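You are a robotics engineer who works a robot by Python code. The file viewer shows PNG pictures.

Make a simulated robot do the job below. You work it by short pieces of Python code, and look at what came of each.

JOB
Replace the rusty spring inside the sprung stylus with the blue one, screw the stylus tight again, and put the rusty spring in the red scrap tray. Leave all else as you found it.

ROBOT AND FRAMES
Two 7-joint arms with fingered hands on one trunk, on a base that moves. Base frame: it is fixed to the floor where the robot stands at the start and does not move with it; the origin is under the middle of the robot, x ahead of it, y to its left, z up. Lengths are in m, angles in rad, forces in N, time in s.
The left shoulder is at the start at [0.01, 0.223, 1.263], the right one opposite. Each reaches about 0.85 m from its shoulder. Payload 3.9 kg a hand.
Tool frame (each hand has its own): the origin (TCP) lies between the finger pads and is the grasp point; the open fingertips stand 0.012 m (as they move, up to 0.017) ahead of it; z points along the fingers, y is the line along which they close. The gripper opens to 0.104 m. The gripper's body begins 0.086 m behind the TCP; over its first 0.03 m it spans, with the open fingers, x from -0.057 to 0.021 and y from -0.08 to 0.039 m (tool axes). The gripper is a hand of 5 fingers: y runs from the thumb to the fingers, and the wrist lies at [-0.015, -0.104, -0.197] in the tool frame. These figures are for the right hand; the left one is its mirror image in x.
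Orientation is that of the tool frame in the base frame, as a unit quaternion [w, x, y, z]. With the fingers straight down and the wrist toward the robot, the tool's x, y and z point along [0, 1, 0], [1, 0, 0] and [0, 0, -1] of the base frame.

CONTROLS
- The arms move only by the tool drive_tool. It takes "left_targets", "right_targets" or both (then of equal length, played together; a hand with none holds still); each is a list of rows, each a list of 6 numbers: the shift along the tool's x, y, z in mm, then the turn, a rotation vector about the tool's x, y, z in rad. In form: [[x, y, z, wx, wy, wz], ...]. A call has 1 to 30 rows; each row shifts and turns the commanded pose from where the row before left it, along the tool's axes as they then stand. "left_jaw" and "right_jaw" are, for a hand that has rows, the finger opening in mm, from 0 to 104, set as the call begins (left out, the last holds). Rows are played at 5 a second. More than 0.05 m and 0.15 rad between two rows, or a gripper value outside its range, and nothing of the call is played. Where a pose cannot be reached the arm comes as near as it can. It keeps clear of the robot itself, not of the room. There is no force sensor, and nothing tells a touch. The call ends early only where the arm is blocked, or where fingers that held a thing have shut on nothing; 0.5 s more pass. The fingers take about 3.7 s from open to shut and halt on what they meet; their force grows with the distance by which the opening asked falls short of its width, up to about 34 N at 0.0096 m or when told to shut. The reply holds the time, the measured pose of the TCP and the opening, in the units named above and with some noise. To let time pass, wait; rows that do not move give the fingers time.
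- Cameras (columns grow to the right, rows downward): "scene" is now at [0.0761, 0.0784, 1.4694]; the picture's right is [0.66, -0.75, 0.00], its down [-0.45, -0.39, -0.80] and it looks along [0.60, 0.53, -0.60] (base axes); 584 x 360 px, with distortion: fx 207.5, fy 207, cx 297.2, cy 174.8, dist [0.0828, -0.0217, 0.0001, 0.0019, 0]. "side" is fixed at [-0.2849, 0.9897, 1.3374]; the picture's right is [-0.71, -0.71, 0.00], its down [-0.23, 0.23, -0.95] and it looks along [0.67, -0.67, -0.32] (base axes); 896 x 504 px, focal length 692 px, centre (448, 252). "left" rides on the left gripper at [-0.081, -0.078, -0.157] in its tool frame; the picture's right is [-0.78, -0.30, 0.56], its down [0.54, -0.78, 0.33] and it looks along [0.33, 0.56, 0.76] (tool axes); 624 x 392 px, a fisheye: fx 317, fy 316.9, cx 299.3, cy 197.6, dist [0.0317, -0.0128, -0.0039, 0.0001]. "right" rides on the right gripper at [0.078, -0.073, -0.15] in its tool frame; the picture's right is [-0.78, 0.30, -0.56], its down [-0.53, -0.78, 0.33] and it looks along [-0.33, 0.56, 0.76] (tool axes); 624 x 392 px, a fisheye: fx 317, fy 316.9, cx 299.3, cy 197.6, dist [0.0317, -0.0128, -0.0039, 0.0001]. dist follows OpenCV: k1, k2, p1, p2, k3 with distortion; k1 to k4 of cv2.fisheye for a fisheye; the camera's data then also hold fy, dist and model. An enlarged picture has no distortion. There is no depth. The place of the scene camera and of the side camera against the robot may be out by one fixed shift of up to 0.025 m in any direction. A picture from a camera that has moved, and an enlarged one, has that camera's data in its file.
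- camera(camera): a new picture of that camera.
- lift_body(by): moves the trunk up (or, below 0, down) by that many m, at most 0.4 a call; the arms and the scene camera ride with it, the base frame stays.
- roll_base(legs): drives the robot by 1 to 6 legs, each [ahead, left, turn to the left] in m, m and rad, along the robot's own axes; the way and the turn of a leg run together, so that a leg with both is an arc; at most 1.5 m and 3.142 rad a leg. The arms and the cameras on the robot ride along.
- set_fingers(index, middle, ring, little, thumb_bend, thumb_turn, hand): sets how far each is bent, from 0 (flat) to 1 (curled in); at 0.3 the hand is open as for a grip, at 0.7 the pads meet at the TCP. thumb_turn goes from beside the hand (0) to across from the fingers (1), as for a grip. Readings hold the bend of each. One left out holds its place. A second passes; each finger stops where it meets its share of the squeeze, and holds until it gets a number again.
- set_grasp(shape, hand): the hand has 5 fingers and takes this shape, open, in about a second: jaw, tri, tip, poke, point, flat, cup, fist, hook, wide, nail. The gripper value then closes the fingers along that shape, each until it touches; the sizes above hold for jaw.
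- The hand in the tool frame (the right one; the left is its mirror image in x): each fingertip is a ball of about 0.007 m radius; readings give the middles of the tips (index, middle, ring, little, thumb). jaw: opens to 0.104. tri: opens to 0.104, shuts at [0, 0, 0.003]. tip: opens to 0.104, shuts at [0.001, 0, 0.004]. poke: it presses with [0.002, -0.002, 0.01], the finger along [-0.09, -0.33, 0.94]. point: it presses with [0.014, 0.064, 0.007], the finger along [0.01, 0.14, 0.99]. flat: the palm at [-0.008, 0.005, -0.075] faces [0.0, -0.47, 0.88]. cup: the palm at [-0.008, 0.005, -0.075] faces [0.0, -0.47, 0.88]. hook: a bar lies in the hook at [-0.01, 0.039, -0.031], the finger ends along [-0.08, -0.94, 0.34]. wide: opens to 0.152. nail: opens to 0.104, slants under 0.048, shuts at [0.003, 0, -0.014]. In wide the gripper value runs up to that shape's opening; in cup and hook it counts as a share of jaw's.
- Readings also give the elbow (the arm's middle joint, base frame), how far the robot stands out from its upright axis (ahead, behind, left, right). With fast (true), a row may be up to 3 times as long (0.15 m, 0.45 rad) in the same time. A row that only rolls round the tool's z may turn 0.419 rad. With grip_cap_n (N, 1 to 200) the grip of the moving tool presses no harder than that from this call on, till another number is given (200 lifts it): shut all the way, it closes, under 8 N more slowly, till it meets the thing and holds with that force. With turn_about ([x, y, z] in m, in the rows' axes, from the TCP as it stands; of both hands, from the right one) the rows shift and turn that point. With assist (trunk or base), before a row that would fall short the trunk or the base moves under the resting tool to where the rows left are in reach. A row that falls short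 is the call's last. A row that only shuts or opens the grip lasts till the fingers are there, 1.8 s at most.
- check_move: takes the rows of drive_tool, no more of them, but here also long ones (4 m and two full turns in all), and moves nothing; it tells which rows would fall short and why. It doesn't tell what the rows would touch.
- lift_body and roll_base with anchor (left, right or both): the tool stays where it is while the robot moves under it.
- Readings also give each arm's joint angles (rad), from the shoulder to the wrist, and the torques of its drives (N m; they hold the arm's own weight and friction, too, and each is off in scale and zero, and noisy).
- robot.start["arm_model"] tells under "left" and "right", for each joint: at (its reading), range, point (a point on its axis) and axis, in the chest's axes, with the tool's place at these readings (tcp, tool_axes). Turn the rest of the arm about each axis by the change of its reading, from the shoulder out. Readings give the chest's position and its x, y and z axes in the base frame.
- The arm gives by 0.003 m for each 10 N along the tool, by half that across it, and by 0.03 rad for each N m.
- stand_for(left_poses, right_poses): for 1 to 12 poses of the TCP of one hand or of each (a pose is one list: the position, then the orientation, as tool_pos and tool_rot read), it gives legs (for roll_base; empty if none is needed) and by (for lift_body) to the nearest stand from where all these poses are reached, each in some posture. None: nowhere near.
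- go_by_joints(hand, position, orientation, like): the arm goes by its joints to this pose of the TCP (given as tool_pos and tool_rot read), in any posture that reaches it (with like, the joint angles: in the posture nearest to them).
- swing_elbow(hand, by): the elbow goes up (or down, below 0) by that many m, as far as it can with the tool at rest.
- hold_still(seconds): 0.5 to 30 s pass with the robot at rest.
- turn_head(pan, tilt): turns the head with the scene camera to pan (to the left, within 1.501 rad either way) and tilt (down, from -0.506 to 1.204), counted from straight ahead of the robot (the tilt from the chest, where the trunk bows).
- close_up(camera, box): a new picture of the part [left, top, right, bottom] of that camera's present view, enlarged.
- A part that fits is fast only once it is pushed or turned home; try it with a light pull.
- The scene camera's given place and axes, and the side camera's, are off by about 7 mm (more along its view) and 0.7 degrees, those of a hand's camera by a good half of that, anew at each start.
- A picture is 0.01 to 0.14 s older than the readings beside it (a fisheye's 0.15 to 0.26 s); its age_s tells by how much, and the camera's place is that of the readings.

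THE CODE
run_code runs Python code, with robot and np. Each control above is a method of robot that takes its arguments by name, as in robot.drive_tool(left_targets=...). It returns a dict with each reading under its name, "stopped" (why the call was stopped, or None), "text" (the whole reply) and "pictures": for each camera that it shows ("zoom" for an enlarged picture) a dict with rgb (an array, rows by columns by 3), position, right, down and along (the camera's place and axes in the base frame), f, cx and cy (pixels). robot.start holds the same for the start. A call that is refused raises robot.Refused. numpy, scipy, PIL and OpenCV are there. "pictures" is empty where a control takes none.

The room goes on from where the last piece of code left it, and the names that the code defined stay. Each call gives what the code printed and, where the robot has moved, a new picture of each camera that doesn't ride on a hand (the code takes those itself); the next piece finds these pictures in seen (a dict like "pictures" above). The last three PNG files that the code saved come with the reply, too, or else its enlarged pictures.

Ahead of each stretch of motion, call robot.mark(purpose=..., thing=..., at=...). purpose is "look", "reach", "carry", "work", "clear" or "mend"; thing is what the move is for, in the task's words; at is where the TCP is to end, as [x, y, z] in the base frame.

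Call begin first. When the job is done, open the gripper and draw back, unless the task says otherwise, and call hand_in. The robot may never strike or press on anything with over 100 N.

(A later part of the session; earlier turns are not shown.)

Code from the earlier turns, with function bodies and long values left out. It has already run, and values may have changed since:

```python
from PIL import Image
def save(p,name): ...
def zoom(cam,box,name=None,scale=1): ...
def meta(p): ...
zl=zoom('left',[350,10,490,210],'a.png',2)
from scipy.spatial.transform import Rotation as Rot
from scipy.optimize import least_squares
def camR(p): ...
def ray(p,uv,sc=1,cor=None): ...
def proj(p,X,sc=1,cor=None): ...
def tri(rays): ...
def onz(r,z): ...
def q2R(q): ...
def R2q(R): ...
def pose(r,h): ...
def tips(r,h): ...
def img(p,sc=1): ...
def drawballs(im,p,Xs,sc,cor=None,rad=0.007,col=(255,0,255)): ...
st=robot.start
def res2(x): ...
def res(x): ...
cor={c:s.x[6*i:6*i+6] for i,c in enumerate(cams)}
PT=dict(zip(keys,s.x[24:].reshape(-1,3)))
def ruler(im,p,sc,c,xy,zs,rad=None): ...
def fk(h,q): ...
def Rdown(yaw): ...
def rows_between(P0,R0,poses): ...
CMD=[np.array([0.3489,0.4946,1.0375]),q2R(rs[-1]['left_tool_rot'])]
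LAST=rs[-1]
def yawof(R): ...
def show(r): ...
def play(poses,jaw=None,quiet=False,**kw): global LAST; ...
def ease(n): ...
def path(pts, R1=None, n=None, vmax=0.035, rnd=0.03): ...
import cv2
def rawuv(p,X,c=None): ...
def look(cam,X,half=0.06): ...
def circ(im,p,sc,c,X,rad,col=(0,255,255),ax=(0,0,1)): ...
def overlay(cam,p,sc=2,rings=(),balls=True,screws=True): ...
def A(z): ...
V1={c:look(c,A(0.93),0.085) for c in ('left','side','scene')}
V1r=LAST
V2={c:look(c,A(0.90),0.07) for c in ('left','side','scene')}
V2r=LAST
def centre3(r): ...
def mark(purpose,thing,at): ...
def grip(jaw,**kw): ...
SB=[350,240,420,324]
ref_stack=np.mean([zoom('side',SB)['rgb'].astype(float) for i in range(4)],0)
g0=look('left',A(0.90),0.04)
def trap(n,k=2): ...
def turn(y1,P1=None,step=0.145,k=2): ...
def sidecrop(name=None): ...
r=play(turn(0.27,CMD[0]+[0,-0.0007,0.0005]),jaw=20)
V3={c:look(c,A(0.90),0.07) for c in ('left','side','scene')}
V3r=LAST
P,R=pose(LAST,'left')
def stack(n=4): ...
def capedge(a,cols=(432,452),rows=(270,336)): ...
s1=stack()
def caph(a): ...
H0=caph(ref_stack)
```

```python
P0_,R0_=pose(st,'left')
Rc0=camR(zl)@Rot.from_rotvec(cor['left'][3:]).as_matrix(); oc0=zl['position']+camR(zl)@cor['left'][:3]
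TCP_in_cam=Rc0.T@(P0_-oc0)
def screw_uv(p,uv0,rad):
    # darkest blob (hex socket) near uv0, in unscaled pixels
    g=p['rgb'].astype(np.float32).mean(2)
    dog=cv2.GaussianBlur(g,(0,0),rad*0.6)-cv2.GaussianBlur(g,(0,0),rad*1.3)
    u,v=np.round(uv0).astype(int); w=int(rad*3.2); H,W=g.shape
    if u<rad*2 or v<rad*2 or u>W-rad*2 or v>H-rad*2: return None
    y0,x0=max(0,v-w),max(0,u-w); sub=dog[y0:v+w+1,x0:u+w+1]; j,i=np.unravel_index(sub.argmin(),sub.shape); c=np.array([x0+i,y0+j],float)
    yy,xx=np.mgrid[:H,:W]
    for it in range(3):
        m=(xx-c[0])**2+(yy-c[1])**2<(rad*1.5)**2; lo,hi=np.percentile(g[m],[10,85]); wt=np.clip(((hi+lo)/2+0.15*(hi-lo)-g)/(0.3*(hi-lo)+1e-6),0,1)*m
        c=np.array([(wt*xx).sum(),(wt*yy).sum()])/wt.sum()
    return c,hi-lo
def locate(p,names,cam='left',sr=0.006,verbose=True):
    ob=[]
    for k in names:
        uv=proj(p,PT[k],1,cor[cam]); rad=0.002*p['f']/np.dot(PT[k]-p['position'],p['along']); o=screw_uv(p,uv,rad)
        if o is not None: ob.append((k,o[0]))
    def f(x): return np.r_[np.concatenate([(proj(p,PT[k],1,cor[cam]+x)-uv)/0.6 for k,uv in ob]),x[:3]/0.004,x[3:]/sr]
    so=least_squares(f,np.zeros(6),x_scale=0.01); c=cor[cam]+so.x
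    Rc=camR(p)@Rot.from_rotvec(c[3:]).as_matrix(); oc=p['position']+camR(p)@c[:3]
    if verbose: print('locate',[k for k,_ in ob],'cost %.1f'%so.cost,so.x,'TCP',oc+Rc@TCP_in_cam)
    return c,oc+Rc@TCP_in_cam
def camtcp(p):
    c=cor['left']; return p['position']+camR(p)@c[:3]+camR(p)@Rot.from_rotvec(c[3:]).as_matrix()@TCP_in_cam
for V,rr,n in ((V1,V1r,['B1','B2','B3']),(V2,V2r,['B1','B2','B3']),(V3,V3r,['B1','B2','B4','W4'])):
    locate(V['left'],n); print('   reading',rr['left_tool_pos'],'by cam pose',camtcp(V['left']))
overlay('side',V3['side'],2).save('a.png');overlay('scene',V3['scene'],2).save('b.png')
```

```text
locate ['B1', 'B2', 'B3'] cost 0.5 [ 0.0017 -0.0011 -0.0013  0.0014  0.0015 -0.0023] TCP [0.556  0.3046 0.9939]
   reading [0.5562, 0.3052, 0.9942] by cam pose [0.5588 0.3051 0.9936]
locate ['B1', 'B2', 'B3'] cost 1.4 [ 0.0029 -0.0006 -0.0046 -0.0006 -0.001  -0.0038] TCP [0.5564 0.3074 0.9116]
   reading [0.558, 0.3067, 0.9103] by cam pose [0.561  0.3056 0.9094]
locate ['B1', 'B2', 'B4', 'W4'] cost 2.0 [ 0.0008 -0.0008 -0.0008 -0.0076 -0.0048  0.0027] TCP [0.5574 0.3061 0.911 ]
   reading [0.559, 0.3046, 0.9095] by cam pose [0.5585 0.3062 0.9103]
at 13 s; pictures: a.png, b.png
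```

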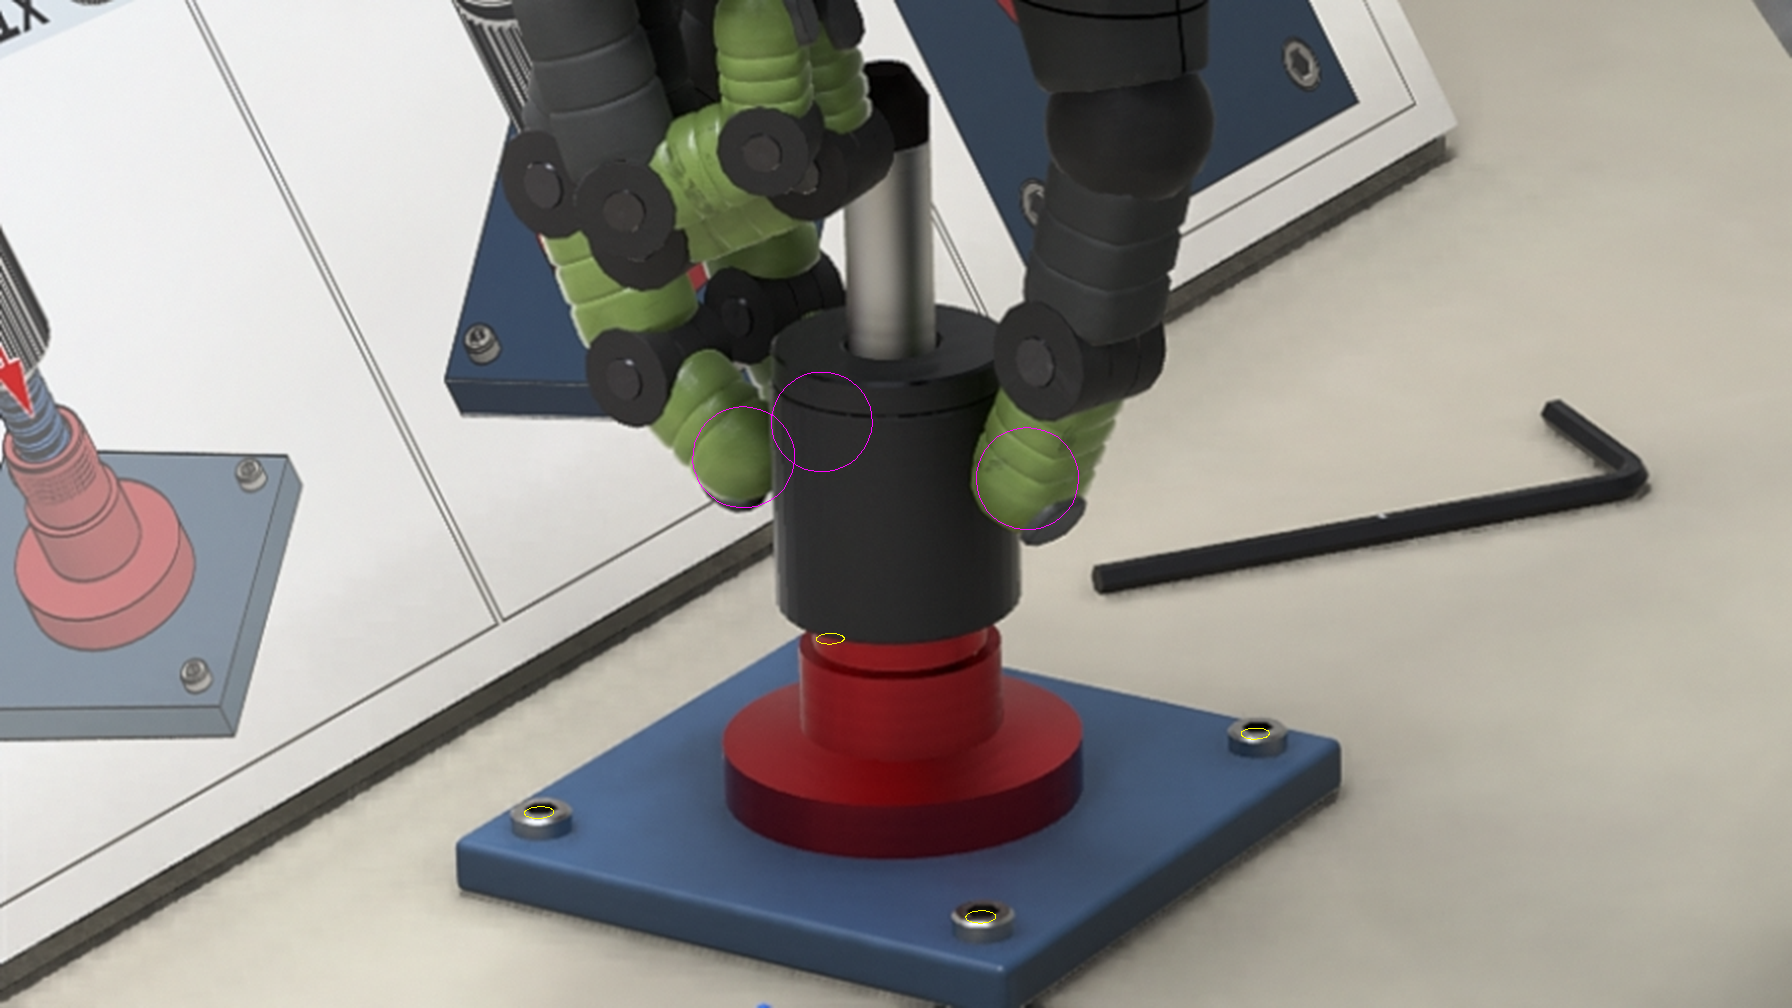

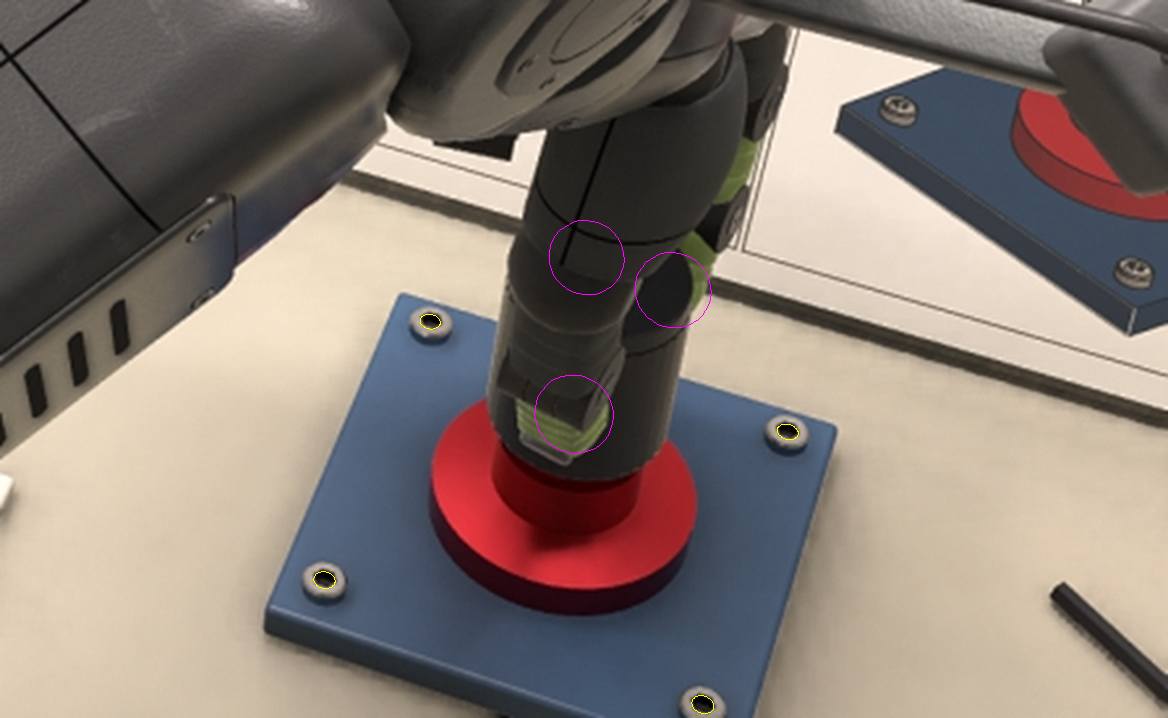

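```python
mark('work','cap of the sprung stylus (unscrew)',CMD[0])
r=play(turn(1.84,CMD[0]+[0,-0.0003,0.0005])); print(centre3(r))
p=sidecrop('b.png'); print('rise',caph(stack())-H0)
V4={c:look(c,A(0.90),0.07) for c in ('left','side','scene')}; V4r=LAST
c,_=locate(V4['left'],['B2','B3','B4']); overlay('left',V4['left'],1.5).save('a.png'); print(CMD[0])
```

```text
t 16.1 stop None P [0.5595 0.306  0.9123] yaw 1.838 err mm [ 2.1 -1.1 -0.5] rot err [ 0.007 -0.007 -0.002] w 0.0247
   q [0.855, 0.038, -0.173, 0.953, -0.499, -1.974, 1.754] tau [16.47, 1.03, 0.03, 5.32, -0.94, -1.56, -0.27] tips [[-0.0084, 0.0193, 0.0049], [0.0087, 0.0183, 0.0039], [-0.0009, -0.0206, 0.0025]]
(array([-0.0009,  0.    ]), np.float64(0.02064615831391543), array([0.5604, 0.3063, 0.9085]))
rise 0.6878809173818499
locate ['B2', 'B3', 'B4'] cost 22.0 [ 0.0001  0.002  -0.      0.0194  0.0102  0.0289] TCP [0.5576 0.3058 0.9111]
[0.5574 0.3071 0.9128]
at 16 s; pictures: scene, side, b.png, a.png
```

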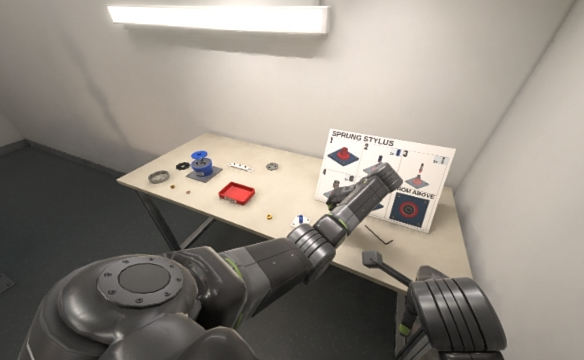

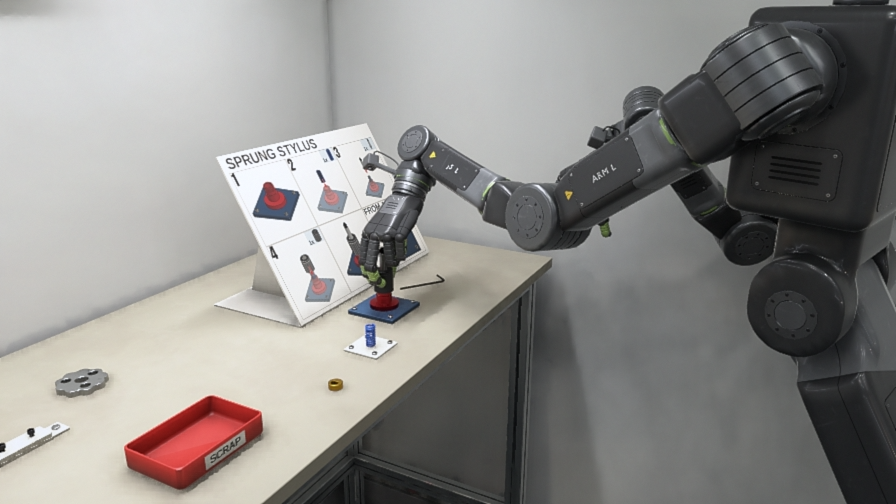

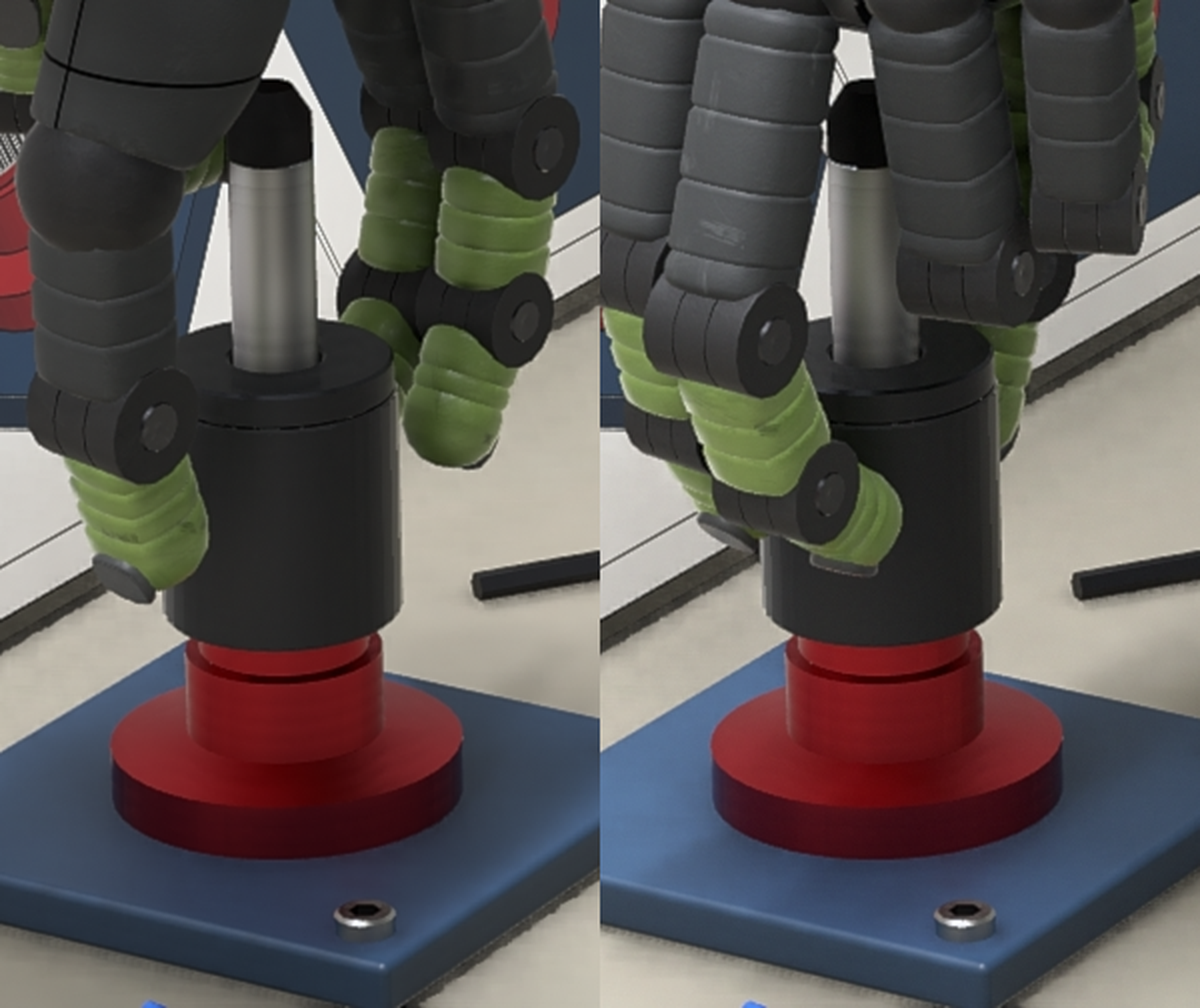

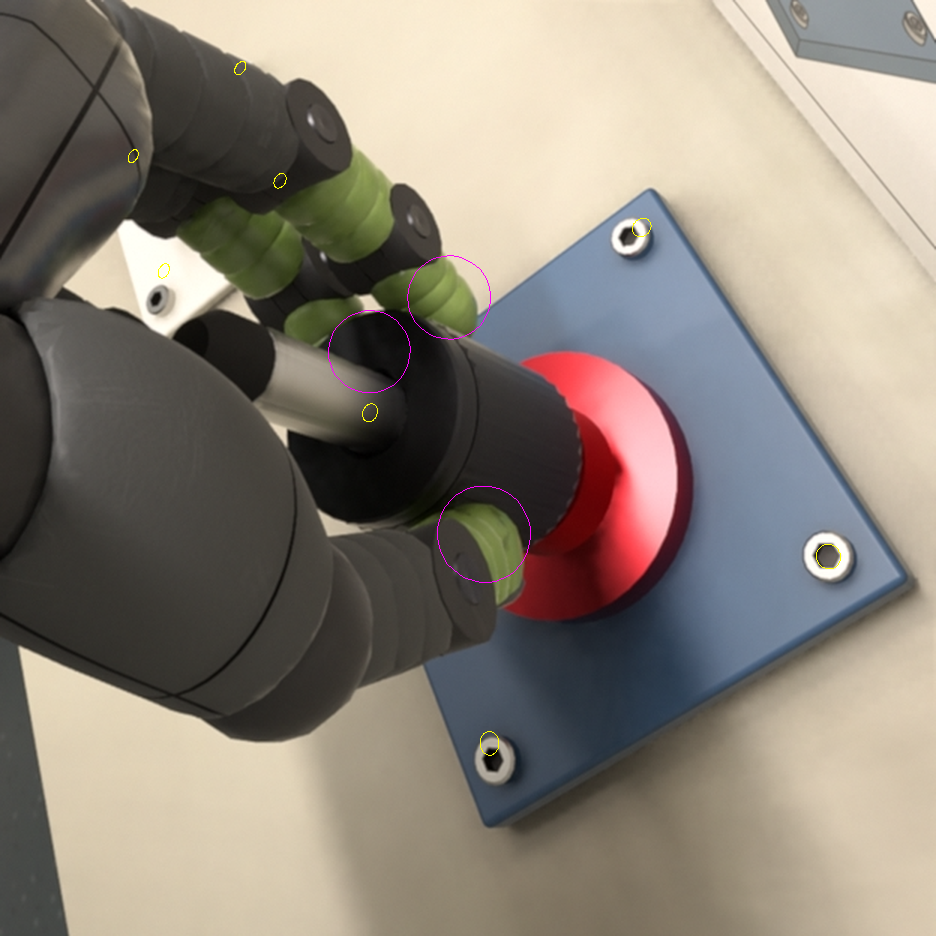

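```python
def roll(y1,P1=None,vmax=0.33):
    # quick roll about the tool's z; the small shift is made in the slow first and last rows
    y0=yawof(CMD[1]); P0=CMD[0]; P1=P0 if P1 is None else np.array(P1); T=abs(y1-y0); sg=np.sign(y1-y0)
    m=int(np.ceil((T-0.64)/vmax)); st_=[0.1,0.22]+[(T-0.64)/m]*m+[0.22,0.1]; cs=np.cumsum(st_)
    return [(P0+(P1-P0)*(1 if i==len(cs)-1 else .5),Rdown(y0+sg*c)) for i,c in enumerate(cs)]
PA=np.array([0.5574,0.3078,0.9118]); PB=np.array([0.5572,0.3071,0.9121])
rise=0.0007; TURN=np.pi
def unscrew(pull=0.0013):
    global rise,TURN
    mark('work','cap of the sprung stylus (fresh hold for the next turn)',PA+[0,0,rise])
    r=play([(CMD[0],CMD[1])]+roll(-1.3,PA+[0,0,rise]),jaw=44)
    if r['stopped']: return
    print('rise when let go',caph(stack(2))-H0)
    mark('work','cap of the sprung stylus (unscrew)',PB+[0,0,rise+0.0007+pull])
    r=play([(CMD[0],CMD[1])]+turn(1.84,PB+[0,0,rise+0.0007+pull]),jaw=23); TURN+=3.14
    h=caph(stack())-H0; print('rise',h); rise=h/1000
unscrew(); p=sidecrop('b.png')
```

```text
t 20.2 stop None P [0.5581 0.3066 0.9118] yaw -1.296 err mm [ 0.7 -1.2 -0.7] rot err [-0.002  0.002  0.004] w 0.0432
   q [0.876, 0.55, -0.44, 0.915, 1.311, -1.508, -1.316] tau [15.97, 5.0, 3.62, 3.86, 0.61, 0.12, -0.04] tips [[-0.0093, 0.0295, 0.0041], [0.0078, 0.0296, 0.0038], [0.0001, -0.0298, 0.0031]]
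rise when let go 0.7072259819740272
t 26.2 stop None P [0.5586 0.3059 0.9142] yaw 1.844 err mm [ 1.4 -1.2 -0.6] rot err [ 0.002 -0.002  0.004] w 0.0258
   q [0.867, 0.051, -0.194, 0.941, -0.469, -1.984, 1.765] tau [17.13, 2.36, 0.41, 4.82, -1.28, -1.03, -0.07] tips [[-0.0087, 0.0192, 0.0044], [0.0084, 0.0193, 0.0042], [0.0011, -0.0212, 0.0031]]
rise 1.435921364688146
at 26 s; pictures: scene, side, b.png
```

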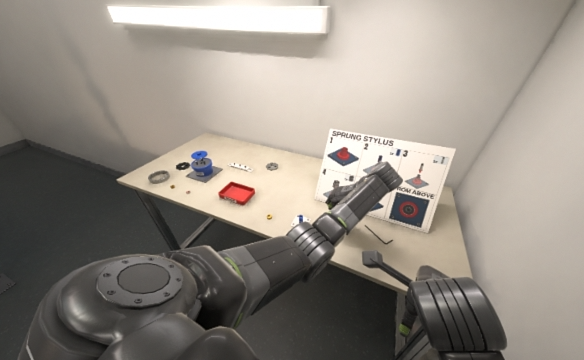

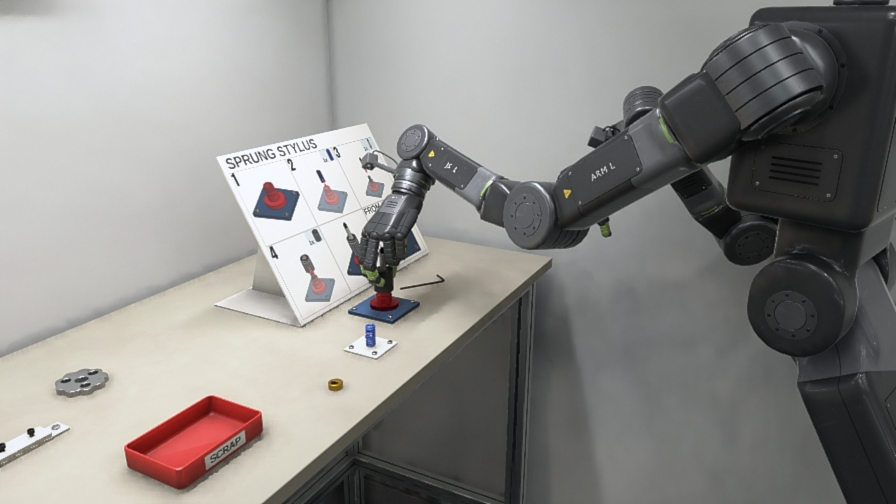

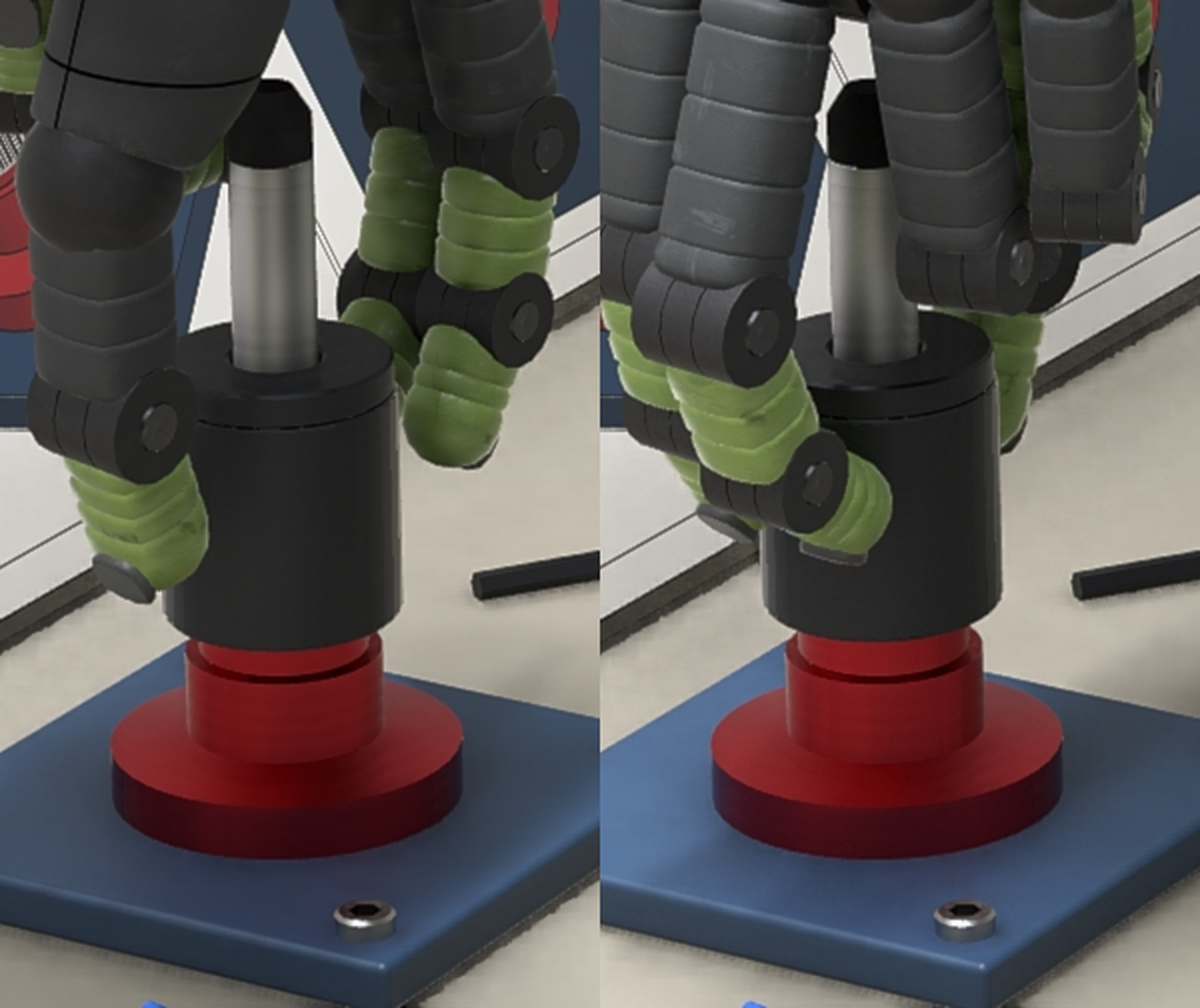

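```python
unscrew(0.002); p=sidecrop('b.png')
```

```text
t 30.3 stop None P [0.5589 0.3077 0.9134] yaw -1.294 err mm [ 1.5 -0.1  0.2] rot err [-0.002  0.002  0.006] w 0.044
   q [0.887, 0.557, -0.464, 0.906, 1.33, -1.501, -1.314] tau [15.41, 5.62, 3.79, 4.3, 0.63, 0.19, -0.08] tips [[-0.0081, 0.0291, 0.0046], [0.0088, 0.0289, 0.0044], [0.0001, -0.0311, 0.0029]]
rise when let go 1.4758476806079663
t 36.4 stop None P [0.5595 0.3055 0.9135] yaw 1.842 err mm [ 2.3 -1.6 -2.7] rot err [0.002 0.    0.002] w 0.0265
   q [0.867, 0.059, -0.218, 0.948, -0.443, -1.993, 1.775] tau [17.06, 4.06, 0.76, 5.02, -2.0, -1.38, -0.09] tips [[-0.0083, 0.0202, 0.0029], [0.0095, 0.02, 0.0035], [0.0001, -0.0205, 0.0038]]
rise 2.1510558018914274
at 36 s; pictures: scene, side, b.png
```

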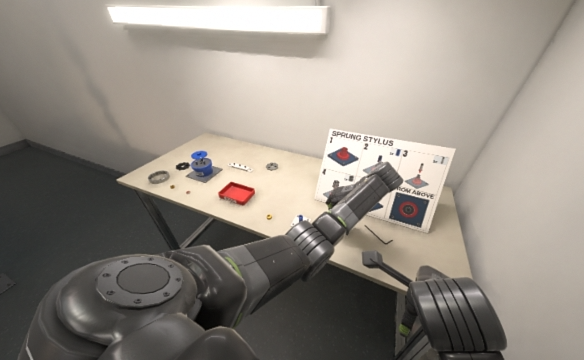

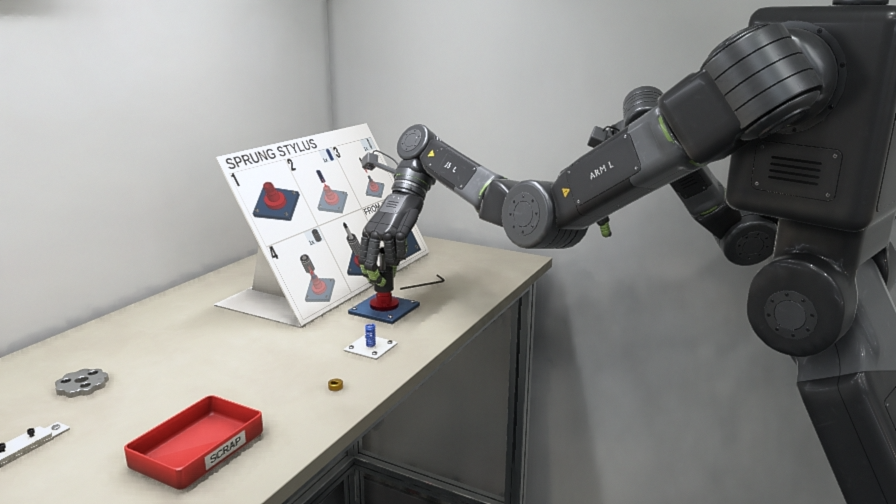

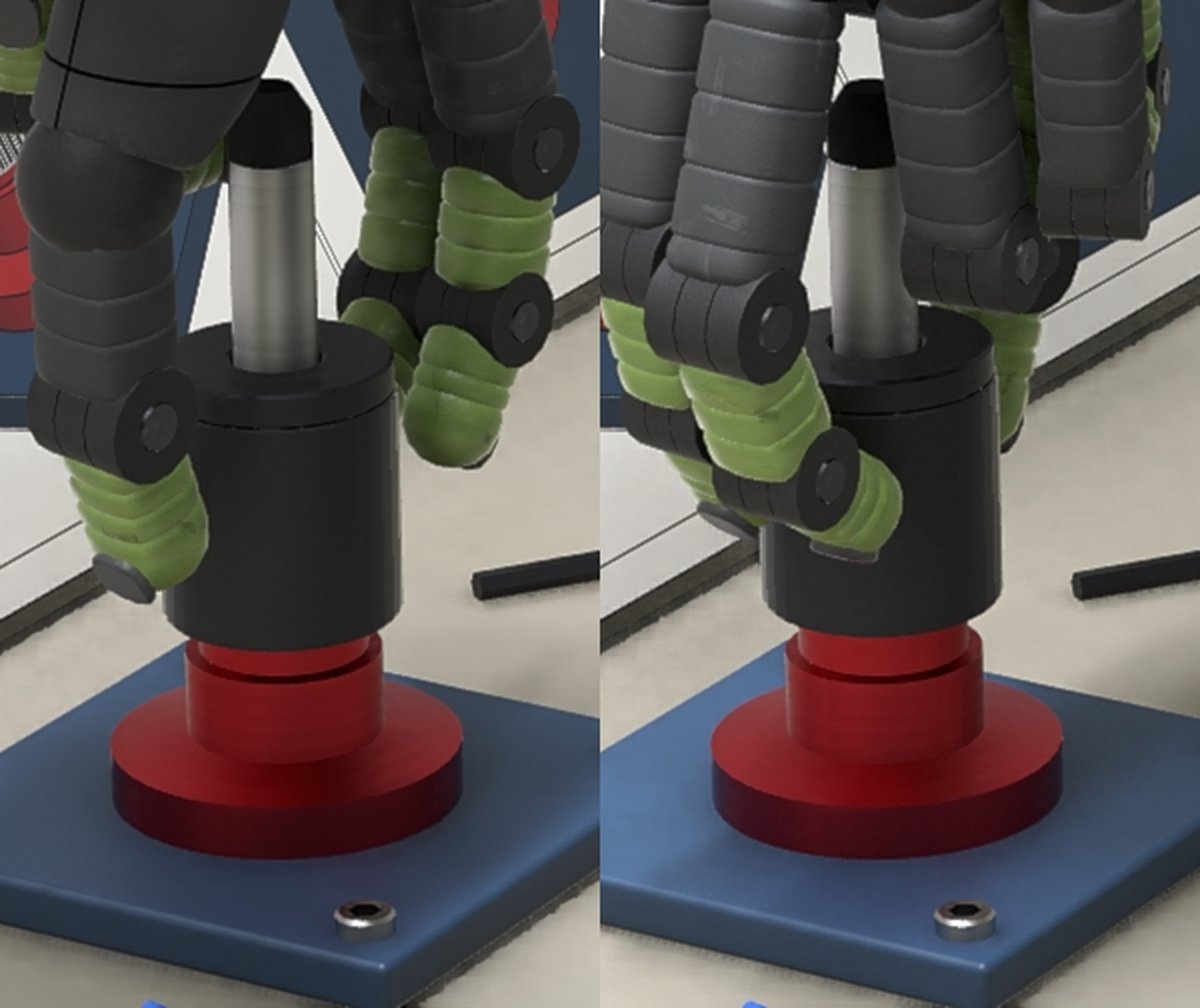

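```python
unscrew(0.002); p=sidecrop('b.png')
```

```text
t 40.3 stop None P [0.5587 0.3078 0.9135] yaw -1.300 err mm [ 1.3  0.  -0.5] rot err [-0.002 -0.002 -0.   ] w 0.0443
   q [0.89, 0.562, -0.476, 0.902, 1.344, -1.494, -1.323] tau [16.11, 5.42, 3.61, 3.64, 0.66, 0.11, -0.08] tips [[-0.0079, 0.0294, 0.0033], [0.0085, 0.0291, 0.0039], [-0.0002, -0.0314, 0.0033]]
rise when let go 2.165524488919062
t 46.5 stop None P [0.5581 0.3075 0.9143] yaw 1.848 err mm [ 0.9  0.4 -2.7] rot err [0.004 0.001 0.008] w 0.0256
   q [0.873, 0.068, -0.23, 0.939, -0.424, -1.997, 1.785] tau [18.37, 4.28, 1.05, 5.58, -1.92, -0.81, -0.02] tips [[-0.009, 0.0188, 0.004], [0.0081, 0.018, 0.0041], [-0.0011, -0.0228, 0.0036]]
rise 2.9170982219792227
at 46 s; pictures: scene, side, b.png
```

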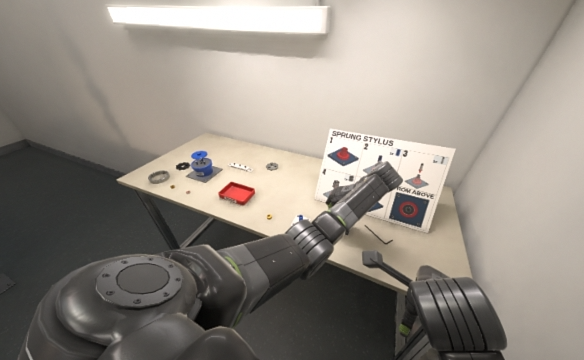

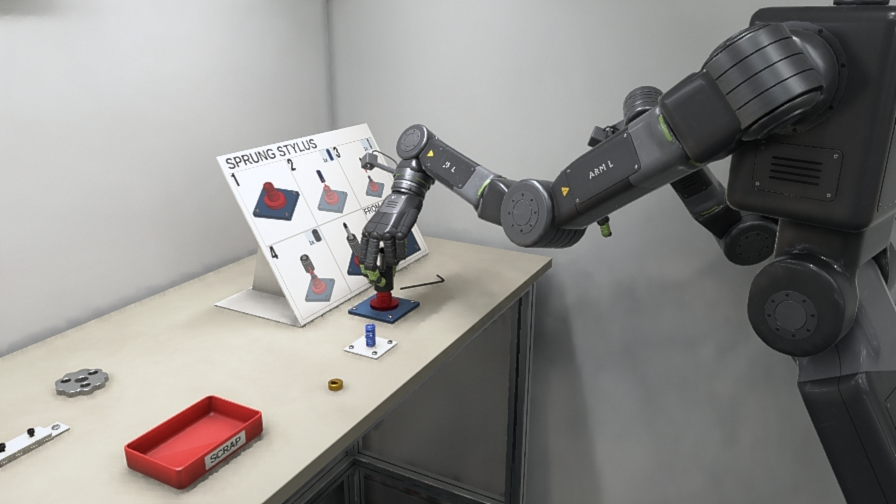

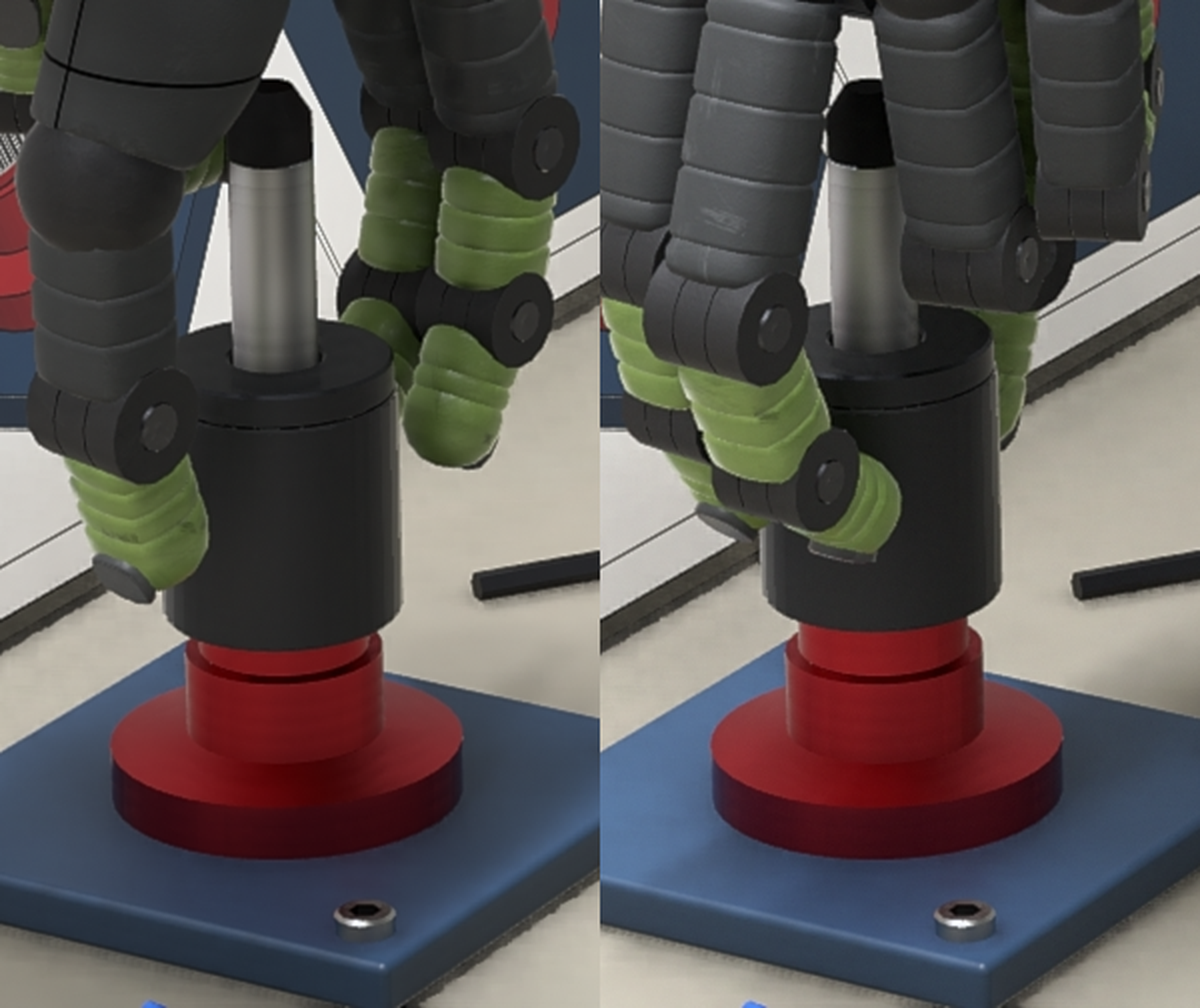

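```python
unscrew(0.002); p=sidecrop('b.png')
```

```text
t 50.4 stop None P [0.5587 0.3082 0.9119] yaw -1.296 err mm [ 1.3  0.4 -2.8] rot err [-0.005  0.003  0.004] w 0.0442
   q [0.899, 0.565, -0.496, 0.892, 1.356, -1.491, -1.319] tau [16.06, 6.29, 4.17, 3.6, 0.68, 0.16, -0.06] tips [[-0.0076, 0.0289, 0.0033], [0.0094, 0.0299, 0.0045], [-0.0004, -0.03, 0.0029]]
rise when let go 2.943794504421116
t 56.8 stop None P [0.5583 0.3065 0.9147] yaw 1.846 err mm [ 1.1 -0.6 -3. ] rot err [ 0.001 -0.008  0.006] w 0.0264
   q [0.871, 0.079, -0.25, 0.946, -0.4, -1.995, 1.794] tau [17.2, 5.38, 0.93, 4.3, -1.93, -0.27, 0.11] tips [[-0.0081, 0.0188, 0.0038], [0.0093, 0.0193, 0.0034], [0.0001, -0.0214, 0.003]]
rise 3.2203331561308213
at 57 s; pictures: scene, side, b.png
```

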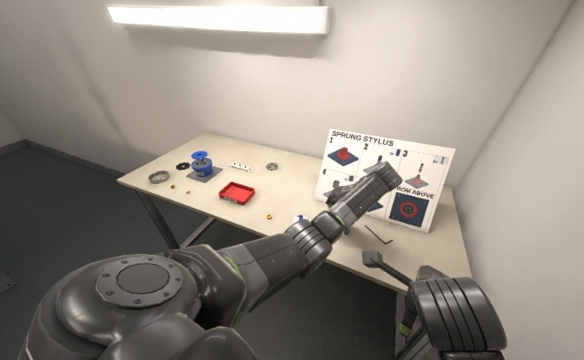

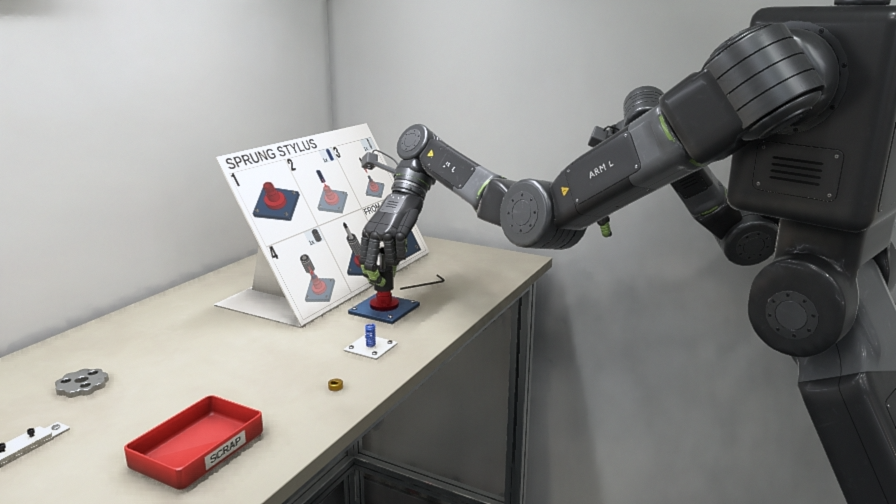

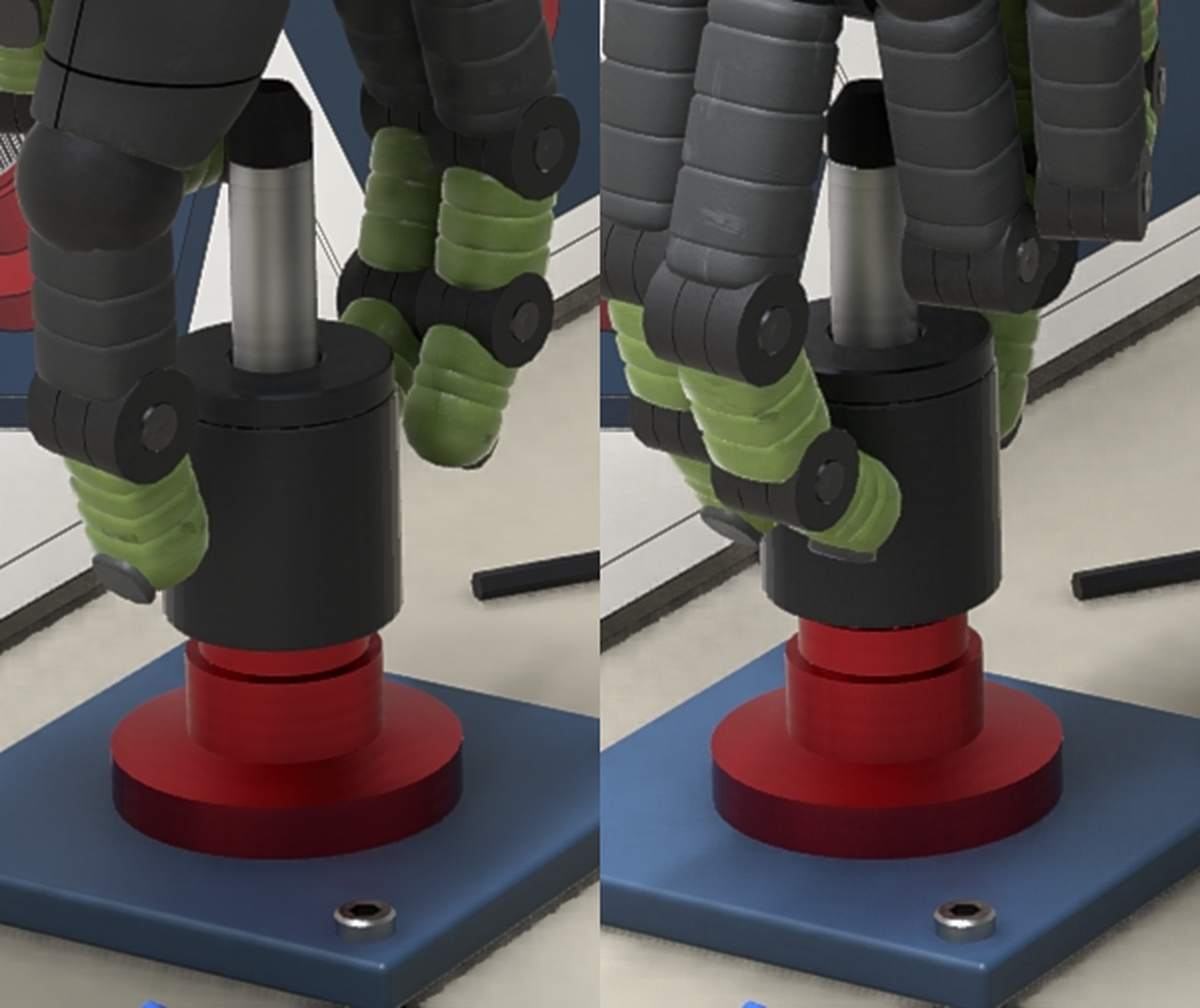

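```python
def groove(a,cols=(432,456),rows=(186,222)):
    pr=a[rows[0]:rows[1],cols[0]:cols[1]].mean((1,2)); d=np.diff(pr); i=d[4:].argmax()+4
    w=np.clip(d[i-1:i+2],0,None); return rows[0]+i+(w*np.array([-1,0,1])).sum()/w.sum(),pr
s5=stack()
for a in (ref_stack,s1,s5):
    g,pr=groove(a); print(g,(groove(ref_stack)[0]-g)*0.283/0.93,np.round(pr))
Image.fromarray(s5[270:380,360:520].astype(np.uint8)).resize((1120,770),Image.LANCZOS).save('a.png')
```

```text
213.60861561119293 0.0 [37. 31. 32. 33. 33. 32. 32. 31. 31. 31. 33. 40. 46. 43. 36. 35. 35. 35. 35. 35. 35. 36. 36. 35. 35. 36. 34. 23. 30. 42. 38. 36. 36. 36. 36. 36.]
212.71338548457192 0.2724194901438144 [35. 36. 37. 36. 36. 34. 34. 34. 34. 34. 34. 36. 37. 37. 37. 38. 37. 37. 37. 37. 37. 37. 37. 37. 38. 36. 26. 31. 42. 40. 37. 37. 37. 37. 37. 37.]
201.5357833655706 3.6737758338829214 [17. 27. 29. 28. 28. 28. 28. 28. 28. 28. 28. 28. 28. 28. 23. 17. 25. 34. 31. 26. 26. 26. 26. 27. 26. 26. 26. 26. 26. 26. 26. 26. 26. 26. 26. 26.]
at 57 s; pictures: a.png
```

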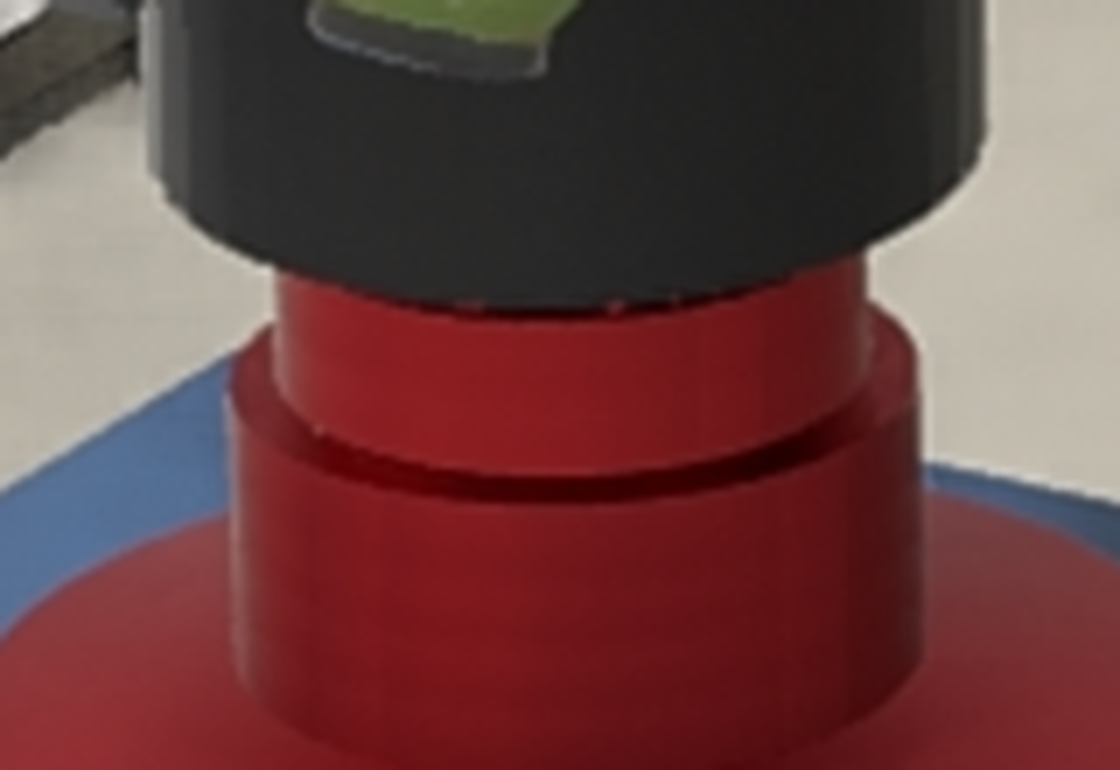

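```python
G0=groove(ref_stack)[0]
def caprise(exp,a=None,win=(-12,8)):
    a=stack(3) if a is None else a; r0=int(G0-exp/0.3043)
    pr=a[r0+win[0]:r0+win[1],432:456].mean((1,2)); d2=np.minimum(pr[:-4],pr[4:])-pr[2:-2]; i=d2.argmax()+2
    d=np.clip(np.diff(pr),0,None); idx=np.arange(i-1,min(i+3,len(d))); g=r0+win[0]+(d[idx]*idx).sum()/d[idx].sum()
    return (G0-g)*0.3043
print(caprise(0,ref_stack),caprise(3.6,s5))
rise=0.00367
def unscrew(pull=0.002):
    global rise,TURN
    mark('work','cap of the sprung stylus (fresh hold for the next turn)',PA+[0,0,rise])
    r=play([(CMD[0],CMD[1])]+roll(-1.3,PA+[0,0,rise]),jaw=44)
    if r['stopped']: return False
    dz=r['left_tool_pos'][2]+0.0007-CMD[0][2]
    if abs(dz)>0.001: CMD[0][2]+=dz
    print('rise when let go',caprise(rise*1000))
    tg=np.r_[PB[:2],CMD[0][2]+0.001+pull]
    mark('work','cap of the sprung stylus (unscrew)',tg)
    r=play([(CMD[0],CMD[1])]+turn(1.84,tg),jaw=23); TURN+=3.14
    h=caprise(rise*1000+0.75); print('turns %.2f rise'%(TURN/2/np.pi),h); ok=abs(h-rise*1000-0.74)<0.25 and not r['stopped']; rise=h/1000
    return ok
CMD[0][2]-=0.0015
for i in range(2):
    if not unscrew(): break
p=sidecrop('b.png')
```

```text
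0.0 3.6737628523428727
t 60.6 stop None P [0.5587 0.308  0.9143] yaw -1.296 err mm [ 1.3  0.2 -1.2] rot err [0.002 0.002 0.004] w 0.0442
   q [0.901, 0.572, -0.508, 0.899, 1.365, -1.484, -1.312] tau [15.84, 5.48, 3.84, 3.94, 0.59, 0.18, -0.03] tips [[-0.0085, 0.0285, 0.0039], [0.0089, 0.0294, 0.0037], [0.0013, -0.0302, 0.0029]]
rise when let go 3.668328842136491
t 66.8 stop None P [0.5591 0.306  0.9162] yaw 1.848 err mm [ 1.9 -1.1 -2.3] rot err [ 0.004 -0.001  0.008] w 0.0256
   q [0.883, 0.093, -0.284, 0.934, -0.361, -2.004, 1.813] tau [17.4, 6.1, 1.01, 4.81, -2.31, -0.23, 0.17] tips [[-0.008, 0.0188, 0.0039], [0.0092, 0.0193, 0.0046], [0.0015, -0.0224, 0.0032]]
turns 3.00 rise 4.5022331725663856
t 70.7 stop None P [0.558  0.3088 0.9164] yaw -1.296 err mm [0.6 1.  0.1] rot err [0.    0.    0.004] w 0.0445
   q [0.904, 0.585, -0.531, 0.904, 1.389, -1.473, -1.311] tau [16.1, 5.22, 4.09, 3.74, 0.57, 0.32, -0.11] tips [[-0.0082, 0.0291, 0.0043], [0.0091, 0.0292, 0.0039], [-0.0003, -0.0295, 0.0034]]
rise when let go 4.4991997882549315
t 76.7 stop None P [0.5592 0.3061 0.9156] yaw 1.852 err mm [ 2.  -1.  -3.7] rot err [ 0.001 -0.01   0.012] w 0.0273
   q [0.881, 0.108, -0.312, 0.946, -0.321, -2.009, 1.833] tau [16.95, 6.5, 1.27, 4.4, -2.25, -0.5, 0.12] tips [[-0.0084, 0.0193, 0.0039], [0.008, 0.019, 0.0029], [0.0006, -0.0227, 0.0033]]
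turns 3.50 rise 5.233001730486011
at 77 s; pictures: scene, side, b.png
```

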